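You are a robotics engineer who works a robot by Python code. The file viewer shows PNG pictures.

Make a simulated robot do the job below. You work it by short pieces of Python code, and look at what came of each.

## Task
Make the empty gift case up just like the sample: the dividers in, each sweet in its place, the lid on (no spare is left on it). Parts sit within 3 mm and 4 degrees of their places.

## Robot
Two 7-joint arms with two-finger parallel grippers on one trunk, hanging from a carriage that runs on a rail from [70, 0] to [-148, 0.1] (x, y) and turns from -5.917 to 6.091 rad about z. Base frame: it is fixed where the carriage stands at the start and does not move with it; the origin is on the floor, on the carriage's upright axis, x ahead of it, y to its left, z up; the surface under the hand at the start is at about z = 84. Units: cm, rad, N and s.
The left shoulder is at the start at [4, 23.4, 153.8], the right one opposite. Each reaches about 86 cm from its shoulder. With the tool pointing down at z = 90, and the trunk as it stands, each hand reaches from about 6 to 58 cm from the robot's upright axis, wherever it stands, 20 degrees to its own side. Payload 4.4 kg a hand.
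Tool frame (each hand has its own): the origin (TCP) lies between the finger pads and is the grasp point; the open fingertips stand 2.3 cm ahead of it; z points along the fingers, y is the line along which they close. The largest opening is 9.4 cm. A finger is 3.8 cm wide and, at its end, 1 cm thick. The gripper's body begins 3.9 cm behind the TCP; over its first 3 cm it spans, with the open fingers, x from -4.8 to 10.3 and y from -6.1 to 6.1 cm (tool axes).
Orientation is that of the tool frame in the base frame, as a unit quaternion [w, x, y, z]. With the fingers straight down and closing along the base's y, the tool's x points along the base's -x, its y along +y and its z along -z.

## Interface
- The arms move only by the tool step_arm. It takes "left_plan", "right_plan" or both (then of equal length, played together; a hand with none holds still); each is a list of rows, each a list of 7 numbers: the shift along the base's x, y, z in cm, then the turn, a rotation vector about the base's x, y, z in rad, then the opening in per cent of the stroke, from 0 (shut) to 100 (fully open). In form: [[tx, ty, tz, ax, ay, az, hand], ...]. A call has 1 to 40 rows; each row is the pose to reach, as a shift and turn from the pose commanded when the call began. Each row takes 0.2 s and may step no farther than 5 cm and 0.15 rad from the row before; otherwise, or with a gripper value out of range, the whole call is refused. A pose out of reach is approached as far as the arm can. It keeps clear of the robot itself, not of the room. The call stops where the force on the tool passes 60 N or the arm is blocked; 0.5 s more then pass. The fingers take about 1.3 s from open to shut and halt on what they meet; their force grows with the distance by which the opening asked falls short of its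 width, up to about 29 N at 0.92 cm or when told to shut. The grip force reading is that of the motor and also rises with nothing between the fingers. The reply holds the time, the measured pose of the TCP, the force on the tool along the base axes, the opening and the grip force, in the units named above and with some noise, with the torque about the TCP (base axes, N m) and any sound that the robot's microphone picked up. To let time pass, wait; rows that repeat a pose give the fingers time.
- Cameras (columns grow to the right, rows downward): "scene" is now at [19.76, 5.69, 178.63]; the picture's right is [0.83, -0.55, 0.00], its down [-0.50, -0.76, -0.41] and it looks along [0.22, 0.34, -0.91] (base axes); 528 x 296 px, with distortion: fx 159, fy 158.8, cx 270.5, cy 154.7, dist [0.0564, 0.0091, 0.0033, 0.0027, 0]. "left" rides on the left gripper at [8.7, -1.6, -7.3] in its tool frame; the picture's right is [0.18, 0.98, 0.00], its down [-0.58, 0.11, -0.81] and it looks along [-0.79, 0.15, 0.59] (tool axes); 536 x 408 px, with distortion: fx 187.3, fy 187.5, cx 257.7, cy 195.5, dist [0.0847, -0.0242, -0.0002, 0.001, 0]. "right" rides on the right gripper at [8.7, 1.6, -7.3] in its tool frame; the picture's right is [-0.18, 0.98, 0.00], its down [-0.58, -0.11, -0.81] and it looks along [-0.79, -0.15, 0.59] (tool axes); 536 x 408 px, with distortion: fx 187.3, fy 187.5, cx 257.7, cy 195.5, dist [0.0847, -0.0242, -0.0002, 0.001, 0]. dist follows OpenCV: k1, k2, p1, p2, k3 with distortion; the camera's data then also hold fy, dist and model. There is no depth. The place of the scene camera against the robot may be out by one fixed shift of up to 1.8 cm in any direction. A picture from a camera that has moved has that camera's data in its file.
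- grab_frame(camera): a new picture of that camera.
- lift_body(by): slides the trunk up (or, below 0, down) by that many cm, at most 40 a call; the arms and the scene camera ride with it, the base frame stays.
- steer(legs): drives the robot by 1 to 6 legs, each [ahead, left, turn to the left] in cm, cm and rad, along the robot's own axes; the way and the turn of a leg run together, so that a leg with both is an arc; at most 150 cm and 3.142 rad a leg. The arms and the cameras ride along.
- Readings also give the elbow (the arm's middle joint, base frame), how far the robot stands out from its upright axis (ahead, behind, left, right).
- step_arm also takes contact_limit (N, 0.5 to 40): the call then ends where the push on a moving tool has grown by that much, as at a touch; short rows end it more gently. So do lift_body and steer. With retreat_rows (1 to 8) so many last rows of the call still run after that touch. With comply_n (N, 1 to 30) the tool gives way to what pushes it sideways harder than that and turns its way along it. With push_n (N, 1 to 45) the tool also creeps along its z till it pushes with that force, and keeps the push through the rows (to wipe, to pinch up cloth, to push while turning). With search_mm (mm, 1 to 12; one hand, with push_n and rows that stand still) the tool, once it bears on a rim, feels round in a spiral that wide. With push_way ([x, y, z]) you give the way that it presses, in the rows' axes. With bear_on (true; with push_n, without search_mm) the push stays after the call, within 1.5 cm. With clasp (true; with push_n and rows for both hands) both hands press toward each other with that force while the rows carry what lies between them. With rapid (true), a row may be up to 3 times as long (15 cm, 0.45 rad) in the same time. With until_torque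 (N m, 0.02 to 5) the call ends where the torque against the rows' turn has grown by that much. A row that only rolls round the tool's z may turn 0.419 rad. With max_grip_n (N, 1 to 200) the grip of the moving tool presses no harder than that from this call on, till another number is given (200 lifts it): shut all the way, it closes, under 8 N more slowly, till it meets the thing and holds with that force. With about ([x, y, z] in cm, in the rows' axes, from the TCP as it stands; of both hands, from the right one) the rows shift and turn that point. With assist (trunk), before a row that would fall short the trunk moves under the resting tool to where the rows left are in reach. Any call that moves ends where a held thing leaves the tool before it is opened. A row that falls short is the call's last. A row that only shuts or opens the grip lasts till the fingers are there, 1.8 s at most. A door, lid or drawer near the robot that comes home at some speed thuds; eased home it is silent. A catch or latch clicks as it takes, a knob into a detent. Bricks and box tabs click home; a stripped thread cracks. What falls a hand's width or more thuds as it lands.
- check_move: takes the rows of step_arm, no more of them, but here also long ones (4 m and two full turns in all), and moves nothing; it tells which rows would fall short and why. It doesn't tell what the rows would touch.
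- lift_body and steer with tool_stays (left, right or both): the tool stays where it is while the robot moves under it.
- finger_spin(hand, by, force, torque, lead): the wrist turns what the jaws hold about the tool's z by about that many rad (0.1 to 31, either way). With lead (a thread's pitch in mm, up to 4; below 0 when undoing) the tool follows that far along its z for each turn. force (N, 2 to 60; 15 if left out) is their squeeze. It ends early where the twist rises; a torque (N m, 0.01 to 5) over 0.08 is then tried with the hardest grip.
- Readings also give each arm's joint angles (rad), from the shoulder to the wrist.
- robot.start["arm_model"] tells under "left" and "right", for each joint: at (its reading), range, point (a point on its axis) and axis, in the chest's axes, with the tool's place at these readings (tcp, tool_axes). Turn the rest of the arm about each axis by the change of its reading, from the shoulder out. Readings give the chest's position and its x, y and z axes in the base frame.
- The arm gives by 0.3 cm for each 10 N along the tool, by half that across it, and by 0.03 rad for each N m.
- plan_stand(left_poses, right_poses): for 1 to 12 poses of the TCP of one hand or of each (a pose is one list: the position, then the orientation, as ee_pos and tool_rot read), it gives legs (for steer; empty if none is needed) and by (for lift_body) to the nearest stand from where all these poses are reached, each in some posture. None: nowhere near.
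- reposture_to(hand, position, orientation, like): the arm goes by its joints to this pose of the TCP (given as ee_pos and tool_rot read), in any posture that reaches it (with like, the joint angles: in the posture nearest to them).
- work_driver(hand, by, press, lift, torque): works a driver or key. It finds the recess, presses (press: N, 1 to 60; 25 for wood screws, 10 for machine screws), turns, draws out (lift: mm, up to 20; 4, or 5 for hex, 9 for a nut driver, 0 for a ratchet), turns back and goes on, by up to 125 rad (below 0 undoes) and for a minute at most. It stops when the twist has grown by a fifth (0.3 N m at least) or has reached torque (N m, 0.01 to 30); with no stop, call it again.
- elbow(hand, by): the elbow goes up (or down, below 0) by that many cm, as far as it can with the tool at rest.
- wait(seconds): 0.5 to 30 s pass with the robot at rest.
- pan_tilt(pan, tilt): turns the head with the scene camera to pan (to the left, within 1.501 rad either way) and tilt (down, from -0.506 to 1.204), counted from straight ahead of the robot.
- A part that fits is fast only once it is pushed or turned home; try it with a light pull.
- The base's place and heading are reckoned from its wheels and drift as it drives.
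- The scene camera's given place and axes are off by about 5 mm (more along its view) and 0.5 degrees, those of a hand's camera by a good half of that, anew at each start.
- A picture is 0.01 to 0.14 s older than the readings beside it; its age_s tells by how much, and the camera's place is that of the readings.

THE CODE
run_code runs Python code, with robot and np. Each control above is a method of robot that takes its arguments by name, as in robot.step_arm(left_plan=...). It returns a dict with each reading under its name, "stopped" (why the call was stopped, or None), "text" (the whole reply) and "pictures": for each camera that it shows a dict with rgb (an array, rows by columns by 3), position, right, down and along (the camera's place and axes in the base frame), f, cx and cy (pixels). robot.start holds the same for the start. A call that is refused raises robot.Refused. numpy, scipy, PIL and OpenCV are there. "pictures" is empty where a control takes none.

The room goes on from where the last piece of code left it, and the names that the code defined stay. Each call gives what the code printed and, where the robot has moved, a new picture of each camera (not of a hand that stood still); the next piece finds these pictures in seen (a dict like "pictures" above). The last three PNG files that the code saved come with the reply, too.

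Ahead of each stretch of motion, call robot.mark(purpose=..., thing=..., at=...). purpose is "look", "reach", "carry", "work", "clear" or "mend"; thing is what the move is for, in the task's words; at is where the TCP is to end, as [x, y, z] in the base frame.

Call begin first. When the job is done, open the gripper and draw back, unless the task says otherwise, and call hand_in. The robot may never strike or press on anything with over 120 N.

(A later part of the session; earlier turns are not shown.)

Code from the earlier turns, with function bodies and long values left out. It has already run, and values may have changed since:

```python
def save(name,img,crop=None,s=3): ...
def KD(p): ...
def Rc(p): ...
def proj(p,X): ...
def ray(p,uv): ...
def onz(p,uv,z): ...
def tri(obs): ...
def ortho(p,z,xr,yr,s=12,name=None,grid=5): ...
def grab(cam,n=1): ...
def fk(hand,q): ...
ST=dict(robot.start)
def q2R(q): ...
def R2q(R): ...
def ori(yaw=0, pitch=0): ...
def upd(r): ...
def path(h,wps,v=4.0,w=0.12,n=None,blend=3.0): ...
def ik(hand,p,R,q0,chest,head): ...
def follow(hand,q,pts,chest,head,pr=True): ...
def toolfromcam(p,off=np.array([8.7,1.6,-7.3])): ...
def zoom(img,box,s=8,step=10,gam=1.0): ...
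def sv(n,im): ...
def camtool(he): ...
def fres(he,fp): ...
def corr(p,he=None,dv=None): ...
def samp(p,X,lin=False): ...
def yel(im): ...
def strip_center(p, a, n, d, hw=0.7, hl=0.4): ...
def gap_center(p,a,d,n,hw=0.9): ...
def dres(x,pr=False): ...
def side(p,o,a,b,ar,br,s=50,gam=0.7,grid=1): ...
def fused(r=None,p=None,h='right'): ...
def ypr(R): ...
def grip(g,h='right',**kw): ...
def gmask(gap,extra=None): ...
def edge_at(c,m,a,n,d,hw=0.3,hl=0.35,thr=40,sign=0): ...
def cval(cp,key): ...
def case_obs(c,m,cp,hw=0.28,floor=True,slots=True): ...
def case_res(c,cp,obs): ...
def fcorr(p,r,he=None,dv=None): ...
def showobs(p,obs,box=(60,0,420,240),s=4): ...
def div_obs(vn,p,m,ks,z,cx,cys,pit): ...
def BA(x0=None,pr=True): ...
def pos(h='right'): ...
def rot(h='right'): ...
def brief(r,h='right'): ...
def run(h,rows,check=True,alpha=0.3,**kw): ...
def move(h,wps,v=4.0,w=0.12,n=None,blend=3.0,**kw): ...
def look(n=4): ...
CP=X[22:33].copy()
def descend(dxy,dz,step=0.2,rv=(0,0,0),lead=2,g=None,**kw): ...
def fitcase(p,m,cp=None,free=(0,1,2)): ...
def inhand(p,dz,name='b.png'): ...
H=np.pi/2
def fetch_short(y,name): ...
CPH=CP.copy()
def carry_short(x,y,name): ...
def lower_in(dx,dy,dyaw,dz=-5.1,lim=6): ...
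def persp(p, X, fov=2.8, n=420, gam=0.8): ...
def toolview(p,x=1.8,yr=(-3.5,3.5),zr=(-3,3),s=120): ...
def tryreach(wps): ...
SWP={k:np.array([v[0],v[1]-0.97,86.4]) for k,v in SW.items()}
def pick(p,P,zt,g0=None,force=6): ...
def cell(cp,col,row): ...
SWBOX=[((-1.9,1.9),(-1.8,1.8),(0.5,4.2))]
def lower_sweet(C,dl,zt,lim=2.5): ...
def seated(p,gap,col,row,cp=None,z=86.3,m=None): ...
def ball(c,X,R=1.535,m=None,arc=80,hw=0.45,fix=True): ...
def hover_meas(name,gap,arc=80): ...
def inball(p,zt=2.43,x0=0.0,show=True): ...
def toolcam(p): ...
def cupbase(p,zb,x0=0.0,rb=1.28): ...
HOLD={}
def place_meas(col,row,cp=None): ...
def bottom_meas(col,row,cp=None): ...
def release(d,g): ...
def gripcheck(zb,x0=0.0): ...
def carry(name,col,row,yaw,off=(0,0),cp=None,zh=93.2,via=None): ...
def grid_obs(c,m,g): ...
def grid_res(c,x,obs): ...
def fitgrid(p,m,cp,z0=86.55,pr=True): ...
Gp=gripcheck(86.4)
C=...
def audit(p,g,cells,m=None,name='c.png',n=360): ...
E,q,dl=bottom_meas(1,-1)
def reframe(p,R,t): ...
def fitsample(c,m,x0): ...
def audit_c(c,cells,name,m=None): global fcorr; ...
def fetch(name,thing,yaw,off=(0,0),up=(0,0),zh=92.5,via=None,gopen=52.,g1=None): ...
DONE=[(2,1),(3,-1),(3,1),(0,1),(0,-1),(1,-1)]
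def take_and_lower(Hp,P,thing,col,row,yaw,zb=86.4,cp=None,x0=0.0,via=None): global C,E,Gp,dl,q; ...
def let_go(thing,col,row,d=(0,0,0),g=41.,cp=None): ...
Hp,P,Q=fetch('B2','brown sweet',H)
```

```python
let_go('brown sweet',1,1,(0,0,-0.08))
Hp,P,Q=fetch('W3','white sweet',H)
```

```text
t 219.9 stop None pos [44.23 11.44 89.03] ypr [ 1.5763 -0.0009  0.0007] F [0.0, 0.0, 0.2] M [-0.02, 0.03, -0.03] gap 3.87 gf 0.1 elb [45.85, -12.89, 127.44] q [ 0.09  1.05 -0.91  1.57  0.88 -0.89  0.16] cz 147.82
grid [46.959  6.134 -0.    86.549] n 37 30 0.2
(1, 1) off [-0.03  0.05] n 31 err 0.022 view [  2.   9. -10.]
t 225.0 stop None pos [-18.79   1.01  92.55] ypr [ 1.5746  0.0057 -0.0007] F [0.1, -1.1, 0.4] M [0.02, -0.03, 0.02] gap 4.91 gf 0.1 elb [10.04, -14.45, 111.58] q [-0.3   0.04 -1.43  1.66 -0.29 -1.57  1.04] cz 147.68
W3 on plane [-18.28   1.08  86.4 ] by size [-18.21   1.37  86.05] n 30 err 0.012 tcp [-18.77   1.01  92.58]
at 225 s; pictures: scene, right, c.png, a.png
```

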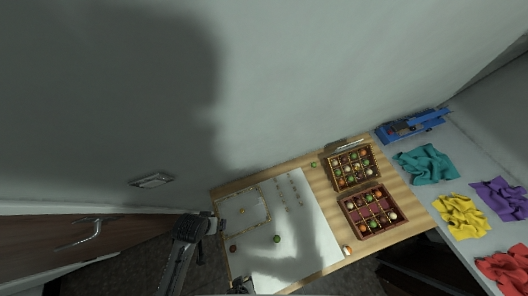

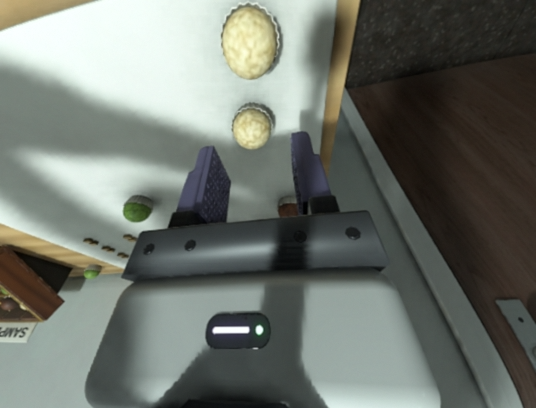

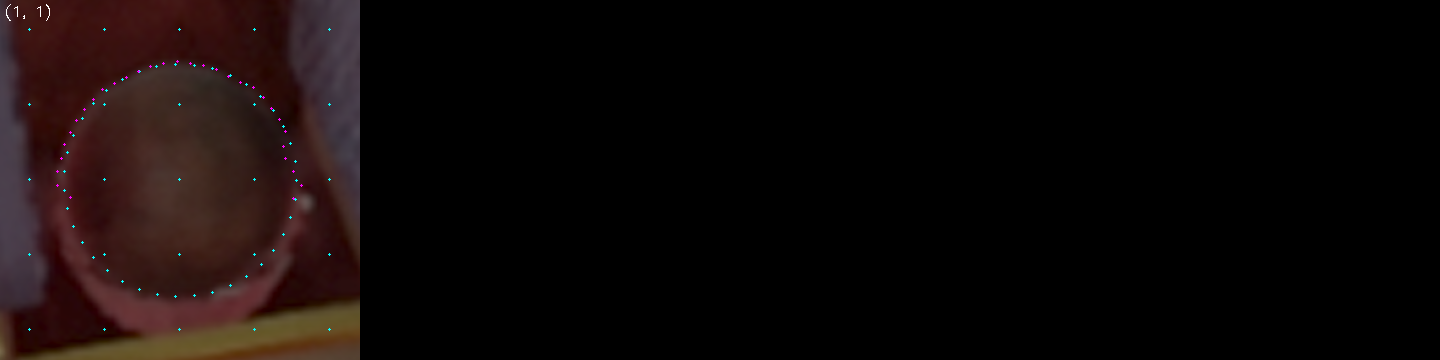

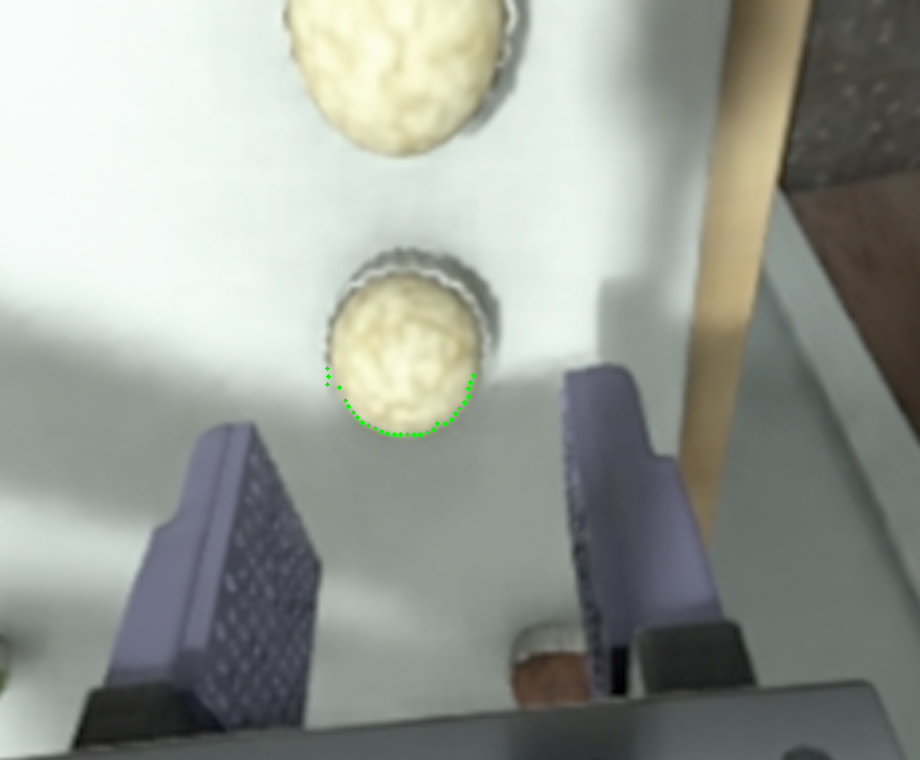

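```python
c=fcorr(Hp,None); b=ball(c,SWP['W4'],hw=0.7,arc=150); print(onz(c,b['uv'],86.4),b['n'],b['err']); SWP['W4']=onz(c,b['uv'],86.4)
CPH[:3]=[46.94,6.18,0.0]
take_and_lower(Hp,P,'white sweet',2,0,H)
```

```text
[-19.31886687  -4.2178408   86.4       ] 28 0.03623290870319781
t 228.1 stop None pos [-18.3    1.04  88.51] ypr [ 1.5646  0.0063 -0.001 ] F [-0.2, -0.6, 0.3] M [0.0, 0.02, 0.01] gap 3.29 gf 6.1 elb [10.11, -14.04, 111.59] q [-0.29  0.04 -1.4   1.54 -0.28 -1.45  1.06] cz 147.68
[-18.28   1.05  88.52] [ 1.5651  0.0066 -0.001 ]
in hand: on plane [-0.03 -0.02 -2.12] by size [-0.11 -0.   -2.05] 30 0.013
cup (0.04, 15, 0.016)
{'x': 0.027339433932951317, 'z': 2.115380376572304}
t 234.1 stop None pos [49.76  6.18 93.19] ypr [ 1.5647 -0.0019 -0.0026] F [-0.4, -0.9, -1.0] M [-0.01, -0.02, 0.0] gap 3.29 gf 6.5 elb [48.66, -15.14, 134.36] q [ 0.05  1.27 -0.96  1.63  1.05 -0.75  0.09] cz 147.72
grid [47.097  6.218 -0.001 86.527] n 54 49 0.24
in hand: on plane [ 0.13 -0.02 -2.12] by size [ 0.12 -0.02 -2.11] 25 0.014
cup (-0.01, 15, 0.011)
tcp [49.77  6.12 93.21] ball [49.78  6.16 91.09] cell [49.81  6.22] delta [0.03 0.06]
(3, -1) off [0.04 0.07] n 28 err 0.008 view [  7.   4. -14.]
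(0, 1) off [0.09 0.09] n 28 err 0.014 view [ -9.  15. -14.]
(1, -1) off [-0.06 -0.01] n 20 err 0.01 view [ -3.   4. -14.]
(2, -1) off [0.05 0.14] n 30 err 0.023 view [  2.   4. -14.]
(1, 1) off [-0.07  0.07] n 20 err 0.011 view [ -3.  15. -14.]
t 236.8 stop None pos [49.69  6.32 89.14] ypr [ 1.5648 -0.0029 -0.0035] F [-0.2, -1.1, 0.8] M [0.0, -0.02, 0.02] gap 3.29 gf 6.2 elb [47.52, -14.26, 130.91] q [ 0.06  1.17 -0.97  1.49  1.03 -0.72  0.03] cz 147.72
grid [46.999  6.231 -0.001 86.586] n 46 31 0.26
cup (-0.02, 14, 0.014)
tcp [49.71  6.3  89.14] over divider 2.55 ball [49.72  6.33 87.02] cell [49.71  6.23] delta [-0.01 -0.1 ]
at 237 s; pictures: scene, right, b.png, c.png, a.png
```

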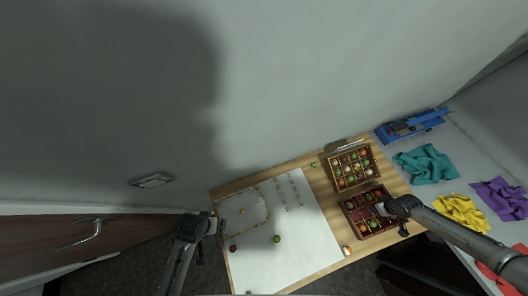

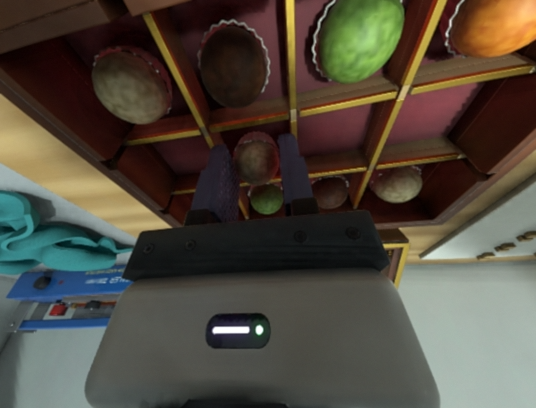

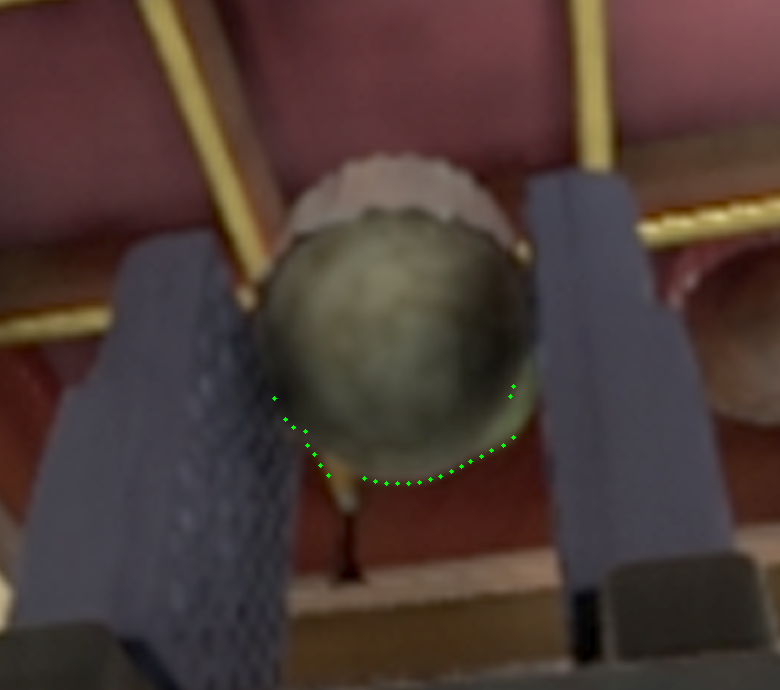

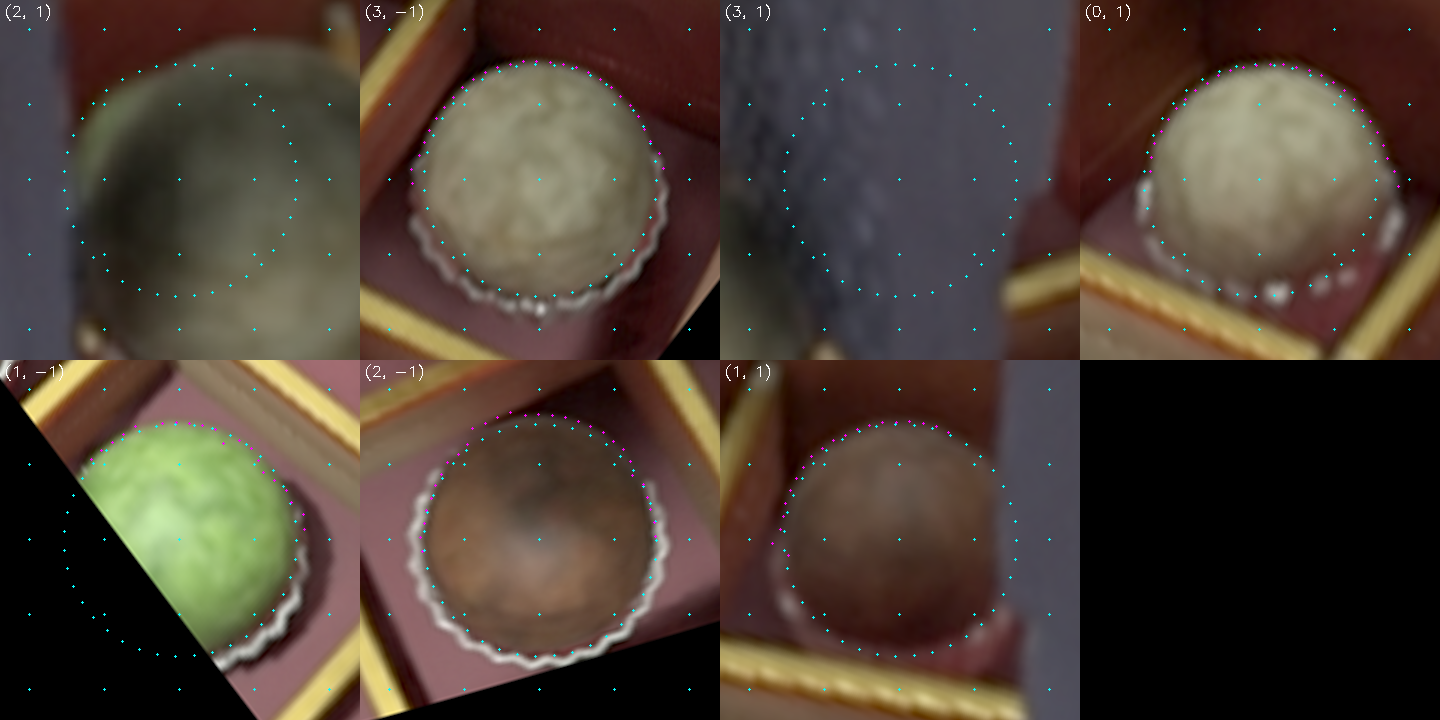

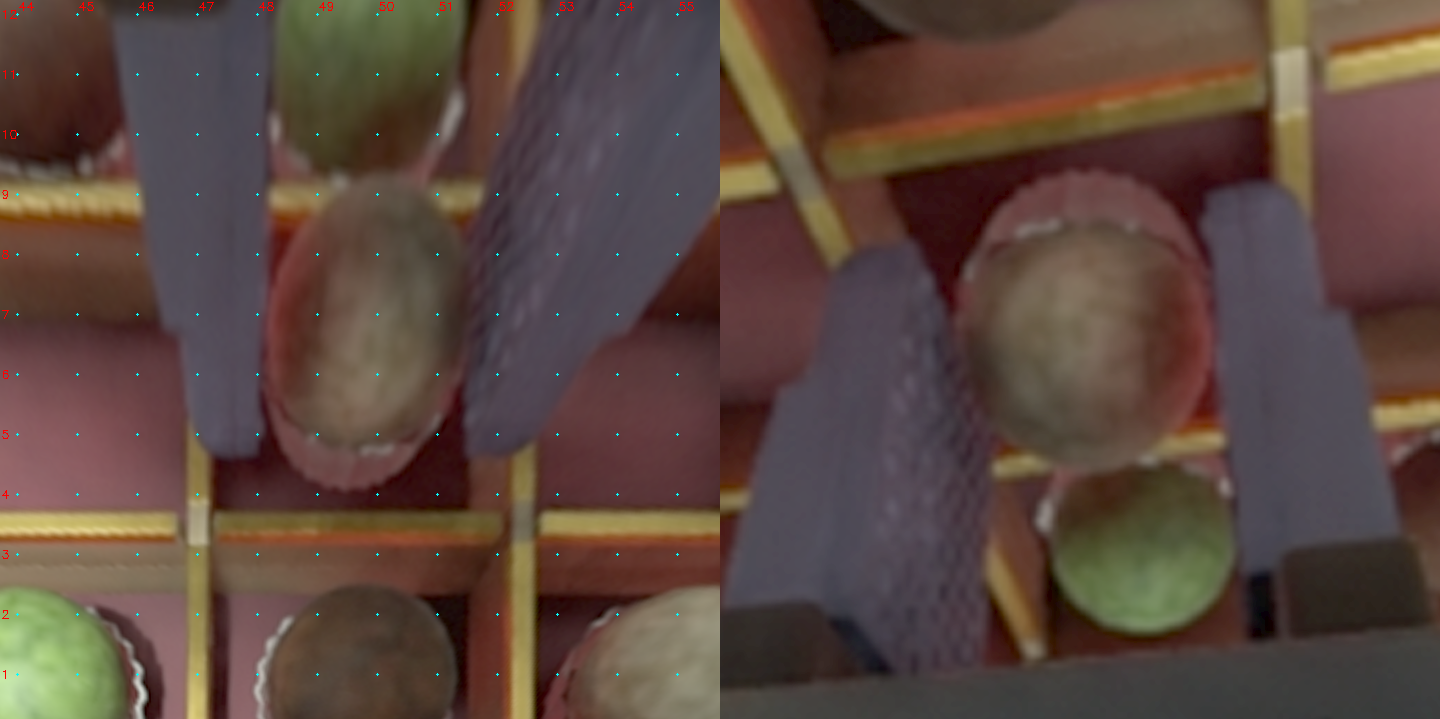

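```python
let_go('white sweet',2,0,(0,-0.11,-0.02))
Hp,P,Q=fetch('W4','white sweet',H)
```

```text
t 237.9 stop None pos [49.72  6.1  89.1 ] ypr [ 1.5741  0.0001 -0.0041] F [0.3, -0.1, -0.2] M [-0.04, 0.02, 0.0] gap 3.89 gf 0.0 elb [47.67, -14.58, 130.89] q [ 0.06  1.17 -0.97  1.49  1.04 -0.72  0.02] cz 147.72
grid [46.963  6.193  0.    86.535] n 43 34 0.19
(2, 0) off [ 0.07 -0.  ] n 27 err 0.02 view [  2.   9. -10.]
t 243.2 stop None pos [-19.39  -4.23  92.53] ypr [1.5745 0.0015 0.0022] F [-0.2, -0.2, -0.4] M [0.0, 0.04, 0.0] gap 4.89 gf 0.1 elb [10.12, -18.68, 113.1] q [-0.42  0.08 -1.44  1.66 -0.4  -1.52  1.07] cz 147.73
W4 on plane [-19.28  -4.39  86.4 ] by size [-19.06  -3.53  85.36] n 27 err 0.053 tcp [-19.34  -4.23  92.56]
at 243 s; pictures: scene, right, c.png, a.png
```

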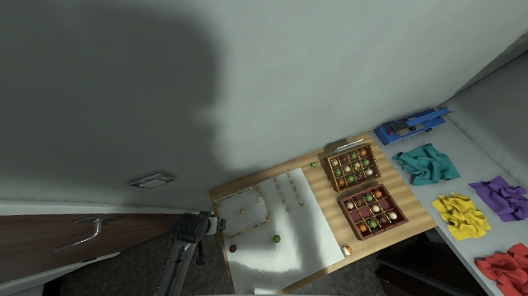

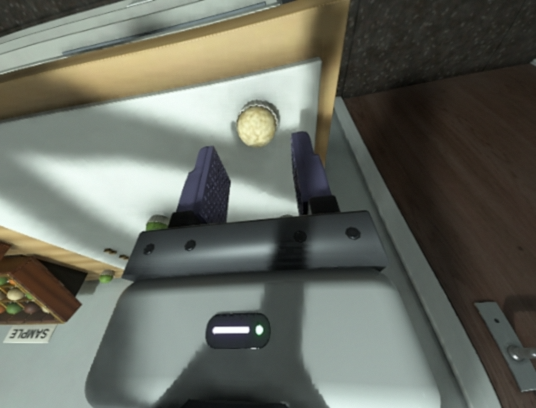

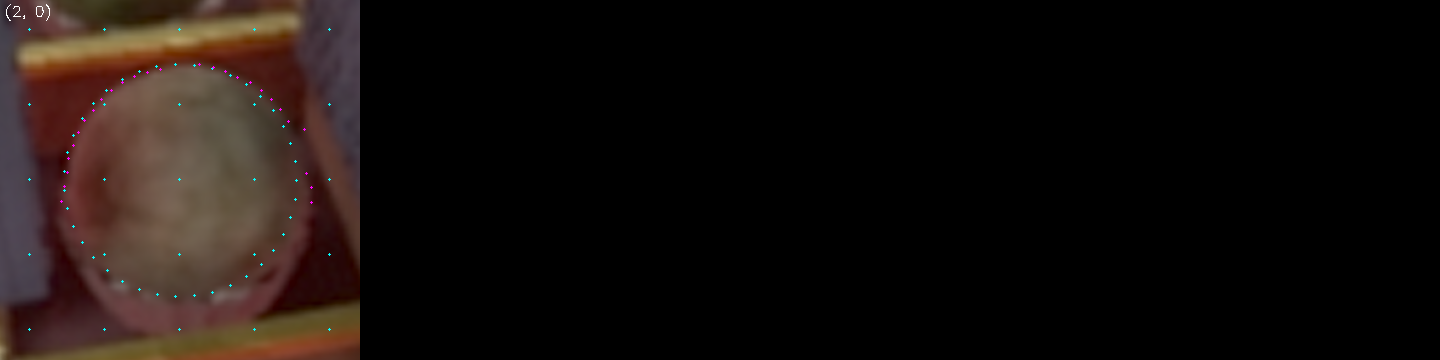

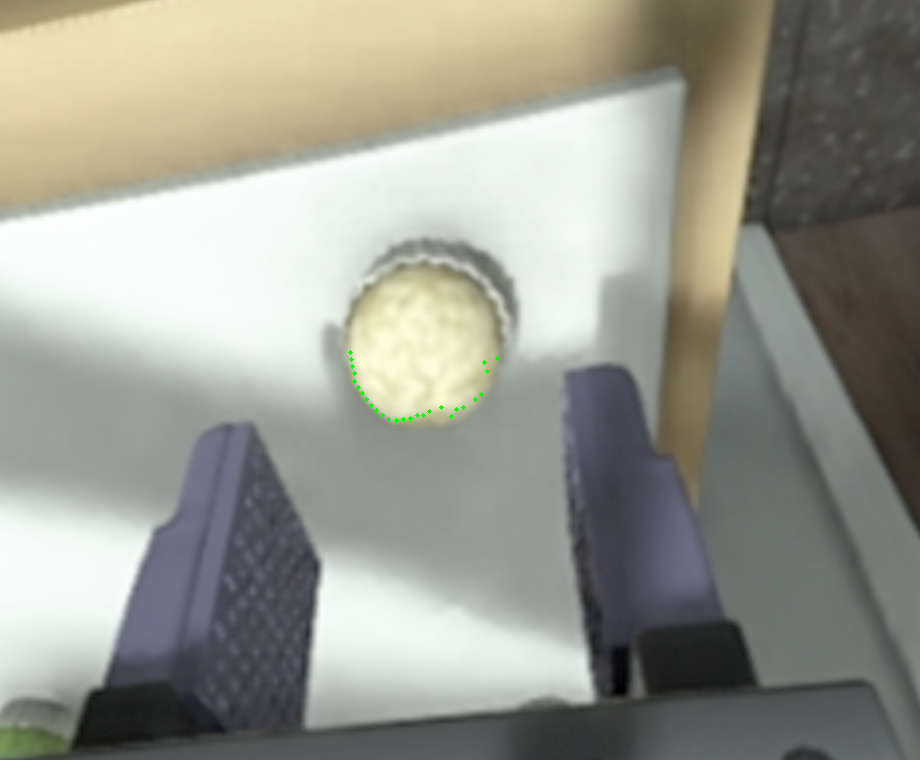

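```python
P=np.array([-19.31,-4.25,86.4]); CPH[:3]=[47.0,6.18,0.0]
take_and_lower(Hp,P,'white sweet',1,0,H)
```

```text
t 246.1 stop None pos [-19.32  -4.2   88.58] ypr [1.573  0.0006 0.0021] F [-0.1, -0.2, -0.1] M [0.02, 0.01, -0.01] gap 3.31 gf 6.0 elb [9.71, -17.17, 112.87] q [-0.38  0.07 -1.43  1.52 -0.37 -1.41  1.11] cz 147.73
[-19.33  -4.23  88.58] [1.5731 0.0012 0.0025]
in hand: on plane [-0.06 -0.03 -2.18] by size [ 0.03 -0.05 -2.25] 29 0.014
cup (-0.01, 15, 0.007)
{'x': -0.017059661496227854, 'z': 2.1776709288402714}
t 251.7 stop None pos [44.25  6.22 93.03] ypr [1.574  0.0016 0.0042] F [-0.5, 1.2, -0.6] M [-0.02, -0.01, 0.02] gap 3.26 gf 5.3 elb [48.37, -15.47, 133.64] q [ 0.02  1.25 -0.97  1.76  0.88 -0.8   0.28] cz 147.66
grid [46.969  6.256 -0.    86.474] n 54 47 0.22
in hand: on plane [ 0.06 -0.15 -2.18] by size [ 0.3  -0.2  -2.37] 28 0.032
cup (-0.08, 15, 0.009)
tcp [44.26  6.19 93.06] ball [44.25  6.17 90.88] cell [44.26  6.26] delta [0.   0.09]
(3, -1) off [0.02 0.06] n 29 err 0.015 view [ 13.   4. -14.]
(3, 1) off [-0.02  0.23] n 27 err 0.012 view [ 13.  15. -14.]
(0, 1) off [0.06 0.06] n 18 err 0.009 view [ -4.  15. -14.]
(0, -1) off [-0.04  0.16] n 22 err 0.017 view [ -4.   4. -14.]
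(1, -1) off [-0.02  0.03] n 31 err 0.026 view [  2.   4. -14.]
(2, -1) off [0.02 0.14] n 29 err 0.012 view [  7.   4. -14.]
(2, 0) off [ 0.11 -0.03] n 20 err 0.009 view [  7.   9. -14.]
t 254.4 stop None pos [44.26  6.32 89.24] ypr [1.5739 0.0009 0.0024] F [-0.1, -0.3, -1.6] M [0.01, 0.01, 0.03] gap 3.26 gf 5.1 elb [46.78, -15.14, 130.3] q [ 0.02  1.16 -0.98  1.64  0.87 -0.77  0.23] cz 147.66
grid [46.952  6.213  0.    86.555] n 46 33 0.3
cup (-0.06, 15, 0.011)
tcp [44.26  6.27 89.27] over divider 2.72 ball [44.25  6.25 87.1 ] cell [44.24  6.21] delta [-0.01 -0.04]
at 254 s; pictures: scene, right, b.png, c.png, a.png
```

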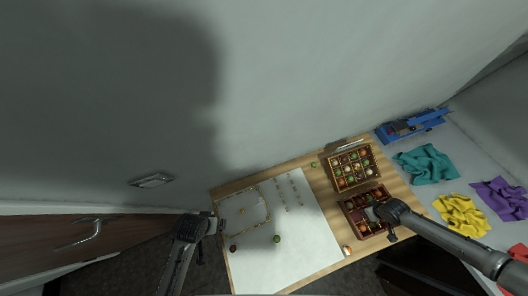

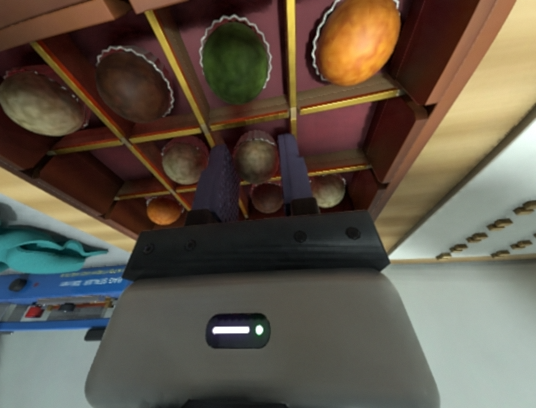

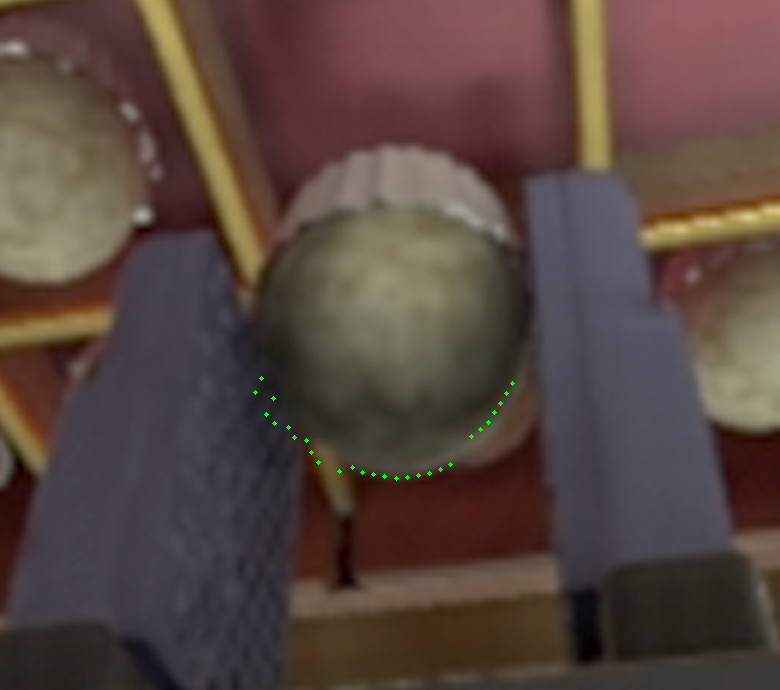

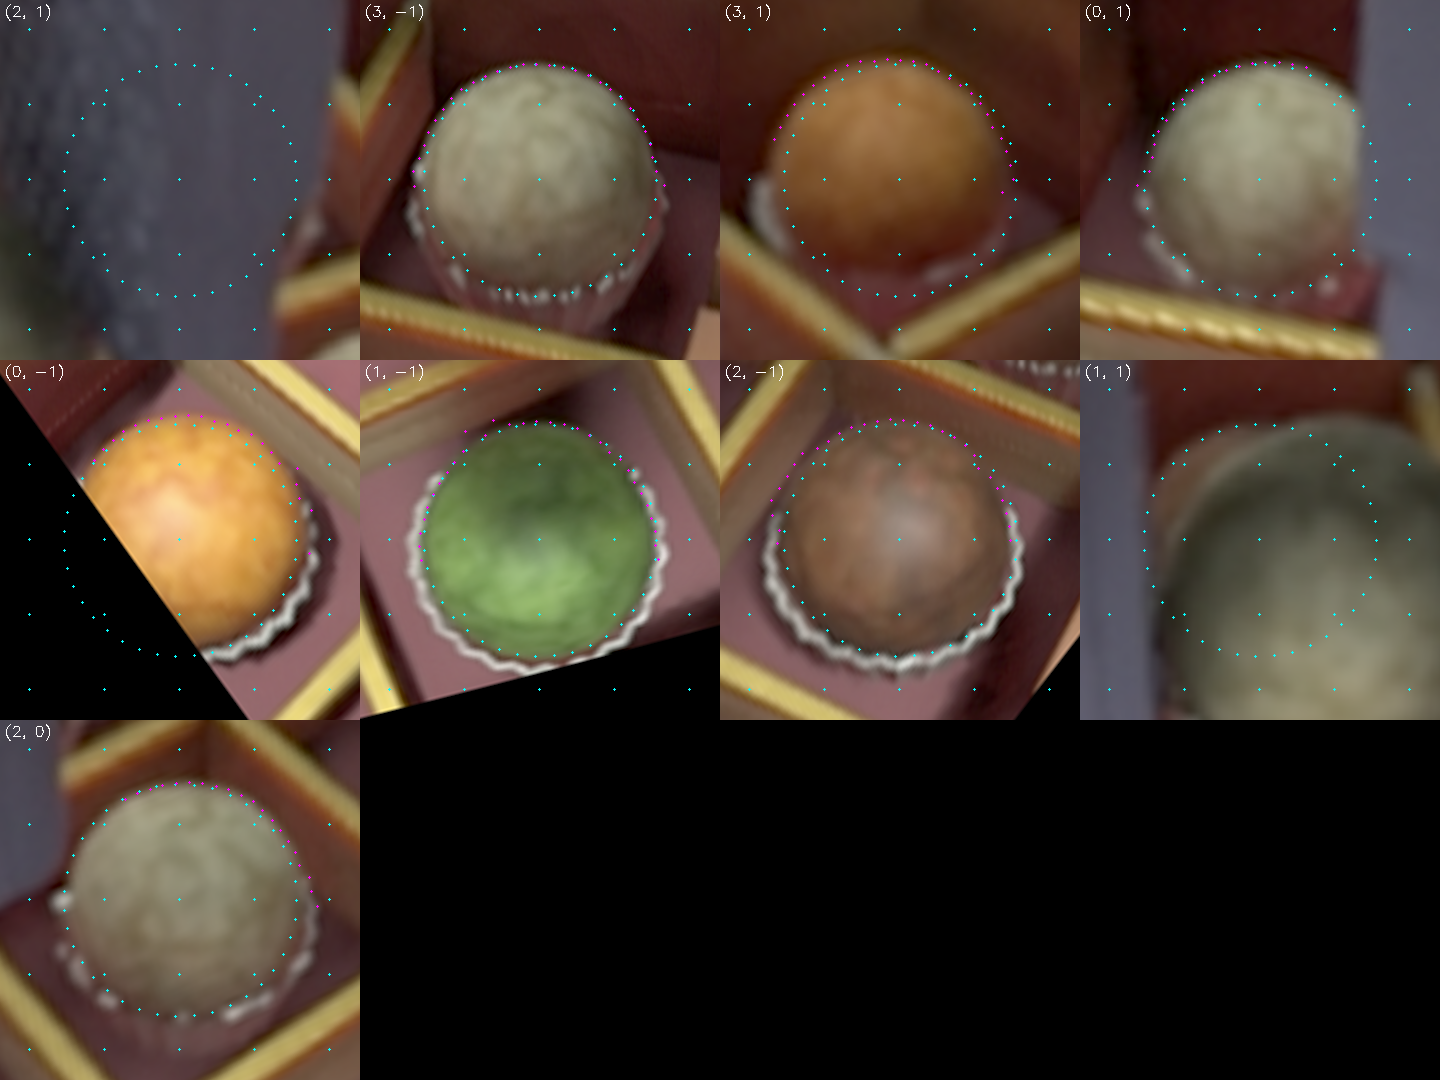

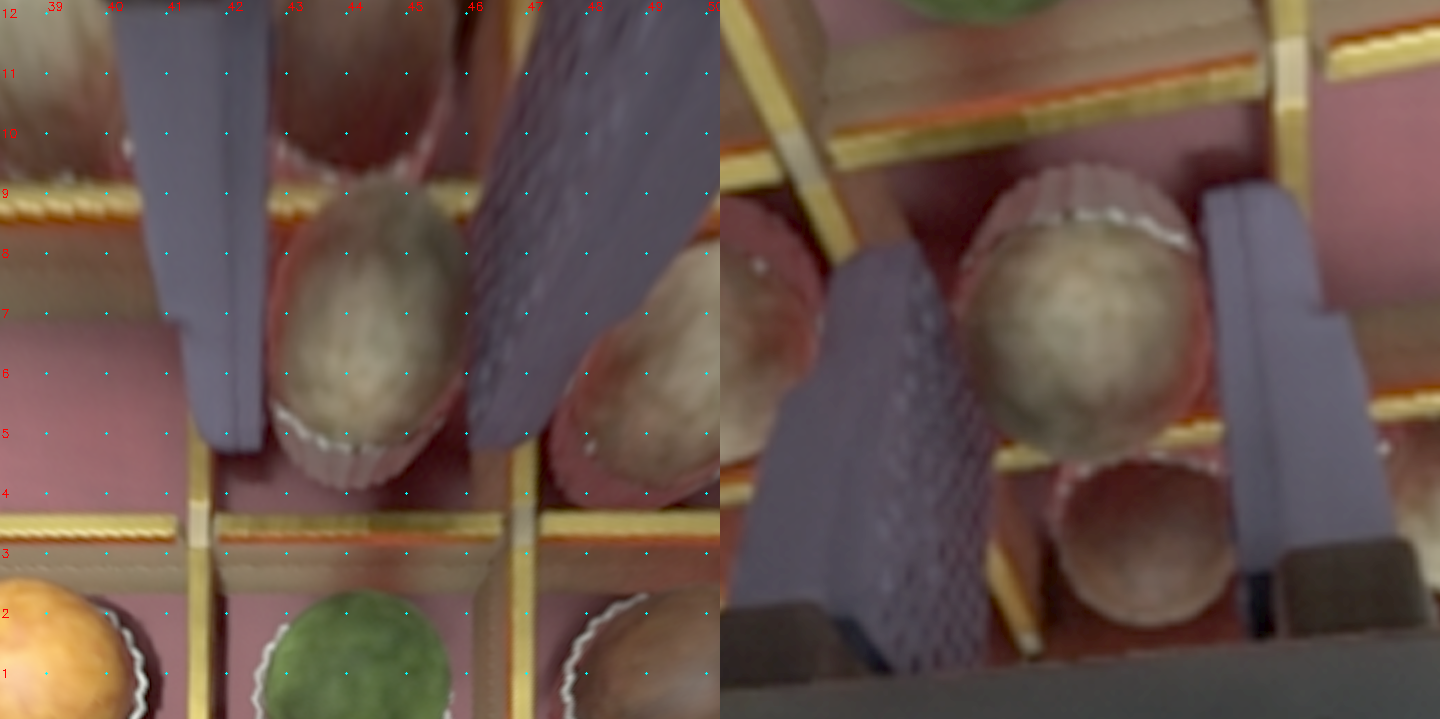

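```python
def let_go(thing,col,row,d=(0,0,0),g=41.,cp=None):
    p=pos(); robot.mark(purpose='clear',thing=thing,at=[float(p[0]),float(p[1]),93])
    if np.linalg.norm(d)>0.09: release(d,g)
    else: run('right',[[float(d[0]),float(d[1]),float(d[2]),0,0,0,g]])
    E3=look(); gg=fitgrid(E3,gmask(g*0.094,SWBOX),CPH if cp is None else cp); audit(E3,gg,[(col,row)],name='c.png'); DONE.append((col,row)); return E3,gg
let_go('white sweet',1,0,(0,-0.03,-0.15))
SWP['G3'][:2]+=[0.1,-0.2]
Hp,P,Q=fetch('G3','green sweet',0.0)
```

```text
t 255.3 stop None pos [44.29  6.28 89.11] ypr [1.5739 0.0006 0.0034] F [0.0, -0.6, 1.0] M [0.0, 0.03, -0.01] gap 3.85 gf 0.0 elb [47.13, -14.81, 130.23] q [ 0.02  1.16 -0.98  1.63  0.87 -0.76  0.22] cz 147.66
grid [46.98   6.25   0.    86.591] n 42 33 0.27
(1, 0) off [0.02 0.06] n 27 err 0.018 view [  2.   9. -10.]
t 259.3 stop None pos [-0.37 10.45 92.55] ypr [-0.0057 -0.002  -0.0032] F [0.1, -0.6, -0.3] M [0.0, 0.0, -0.03] gap 4.87 gf 0.0 elb [18.0, -16.33, 112.06] q [-0.32  0.25 -0.94  1.95 -0.12 -1.57  2.16] cz 147.72
G3 on plane [-0.46 10.46 86.4 ] by size [-0.41 10.44 86.34] n 31 err 0.007 tcp [-0.32 10.43 92.6 ]
at 259 s; pictures: scene, right, c.png, a.png
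```

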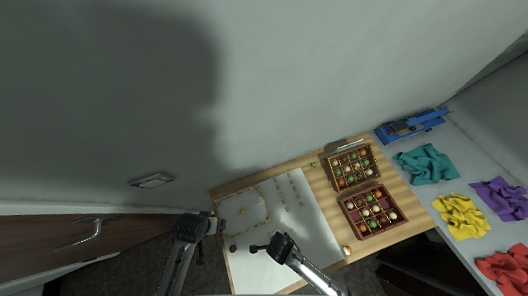

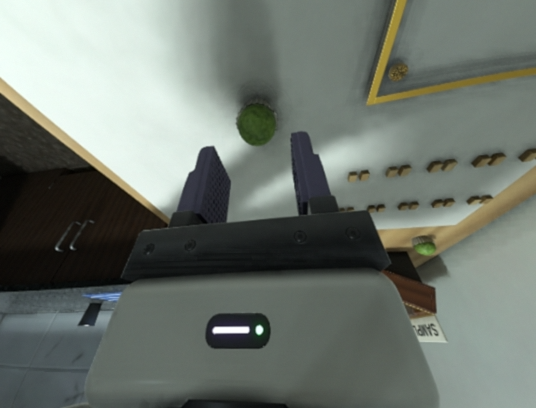

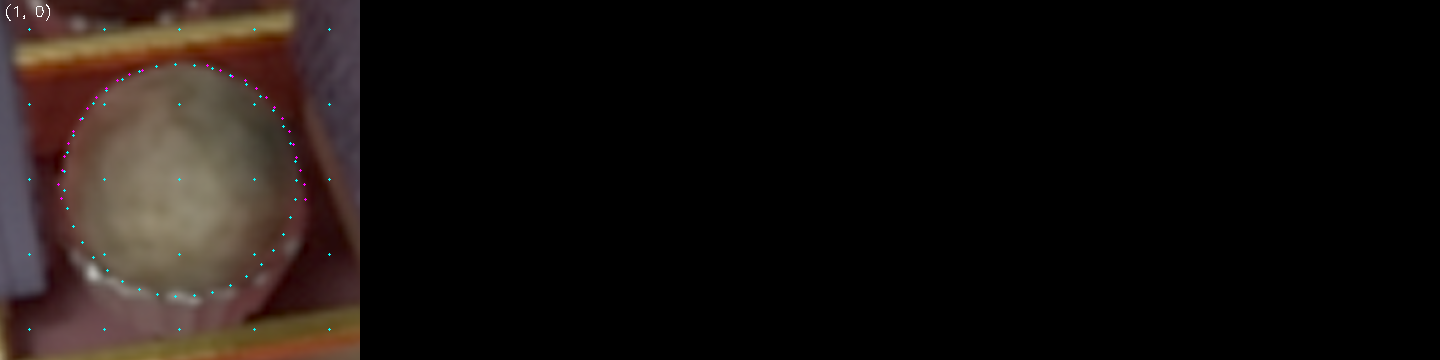

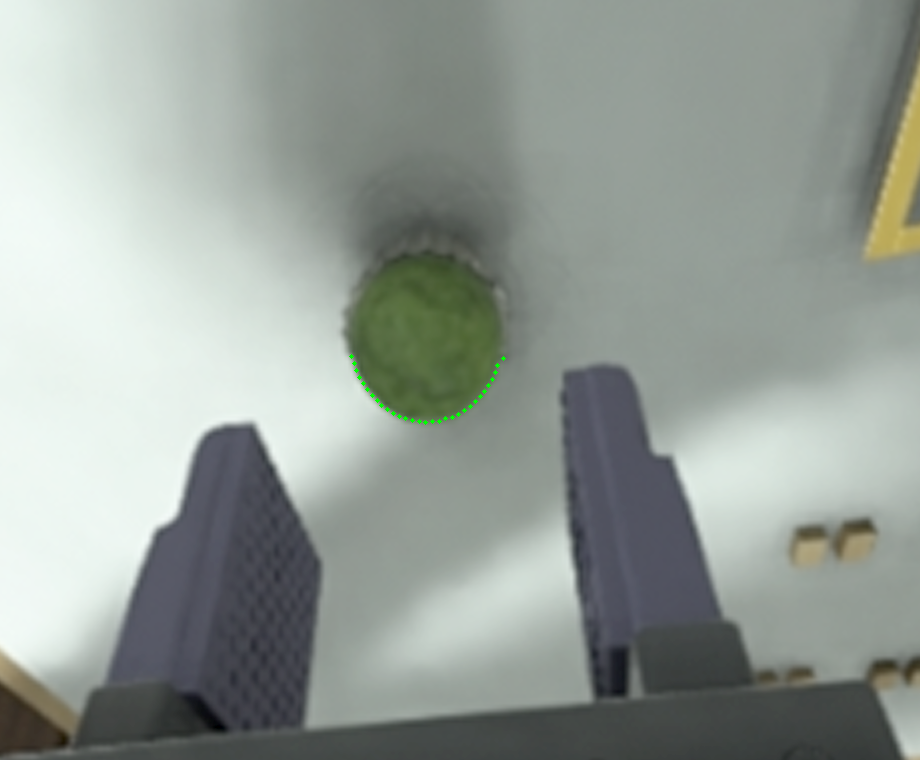

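```python
CP0=CP.copy(); CP0[:3]=[47.12,5.97,0.0]
take_and_lower(Hp,P,'green sweet',0,0,0.0,cp=CP0)
```

```text
t 262.2 stop None pos [-0.51 10.37 88.55] ypr [-0.0038  0.     -0.0035] F [0.4, -0.5, 0.0] M [0.01, 0.01, -0.02] gap 3.29 gf 6.2 elb [17.5, -15.91, 111.72] q [-0.31  0.23 -0.93  1.82 -0.11 -1.45  2.16] cz 147.72
[-0.47 10.36 88.59] [-0.0044  0.0007 -0.0032]
in hand: on plane [ 0.04 -0.02 -2.19] by size [ 0.28 -0.07 -2.38] 31 0.008
cup (0.25, 12, 0.123)
{'x': 0.1667875019434226, 'z': 2.1929636412216666}
t 266.3 stop None pos [38.84  5.91 93.22] ypr [-0.0028  0.0023 -0.002 ] F [0.3, 0.3, 0.1] M [0.01, -0.03, -0.01] gap 3.29 gf 6.1 elb [42.39, -20.93, 127.47] q [-0.4   1.02 -0.43  1.89  0.7  -1.06  1.78] cz 147.7
grid [47.09   6.078 -0.001 86.569] n 11 50 0.21
in hand: on plane [ 0.05 -0.03 -2.19] by size [ 0.42 -0.09 -2.48] 28 0.017
cup (0.01, 15, 0.013)
tcp [38.81  5.9  93.21] ball [38.97  5.89 91.02] cell [38.95  6.08] delta [-0.02  0.19]
(2, 1) off [-0.14 -0.14] n 9 err 0.013 view [ 20.   4. -14.]
(0, 1) off [ 0.11 -0.02] n 30 err 0.014 view [  9.   4. -14.]
(0, -1) off [-0.13  0.15] n 17 err 0.014 view [  9.  -7. -14.]
(1, 1) off [0.25 0.01] n 18 err 0.044 view [ 15.   4. -14.]
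(2, 0) off [ 0.03 -0.07] n 14 err 0.024 view [ 20.  -2. -14.]
t 268.8 stop None pos [38.76  6.12 89.07] ypr [-0.0033  0.0012 -0.0023] F [0.4, 0.1, 1.0] M [-0.01, 0.0, -0.02] gap 3.29 gf 5.5 elb [40.58, -20.42, 124.64] q [-0.34  0.93 -0.47  1.75  0.66 -1.02  1.71] cz 147.7
grid [47.163  6.039  0.002 86.645] n 4 32 0.19
cup (-0.16, 7, 0.059)
tcp [38.81  6.13 89.12] over divider 2.48 ball [38.98  6.13 86.93] cell [39.03  6.02] delta [ 0.05 -0.11]
at 269 s; pictures: scene, right, b.png, c.png, a.png
```

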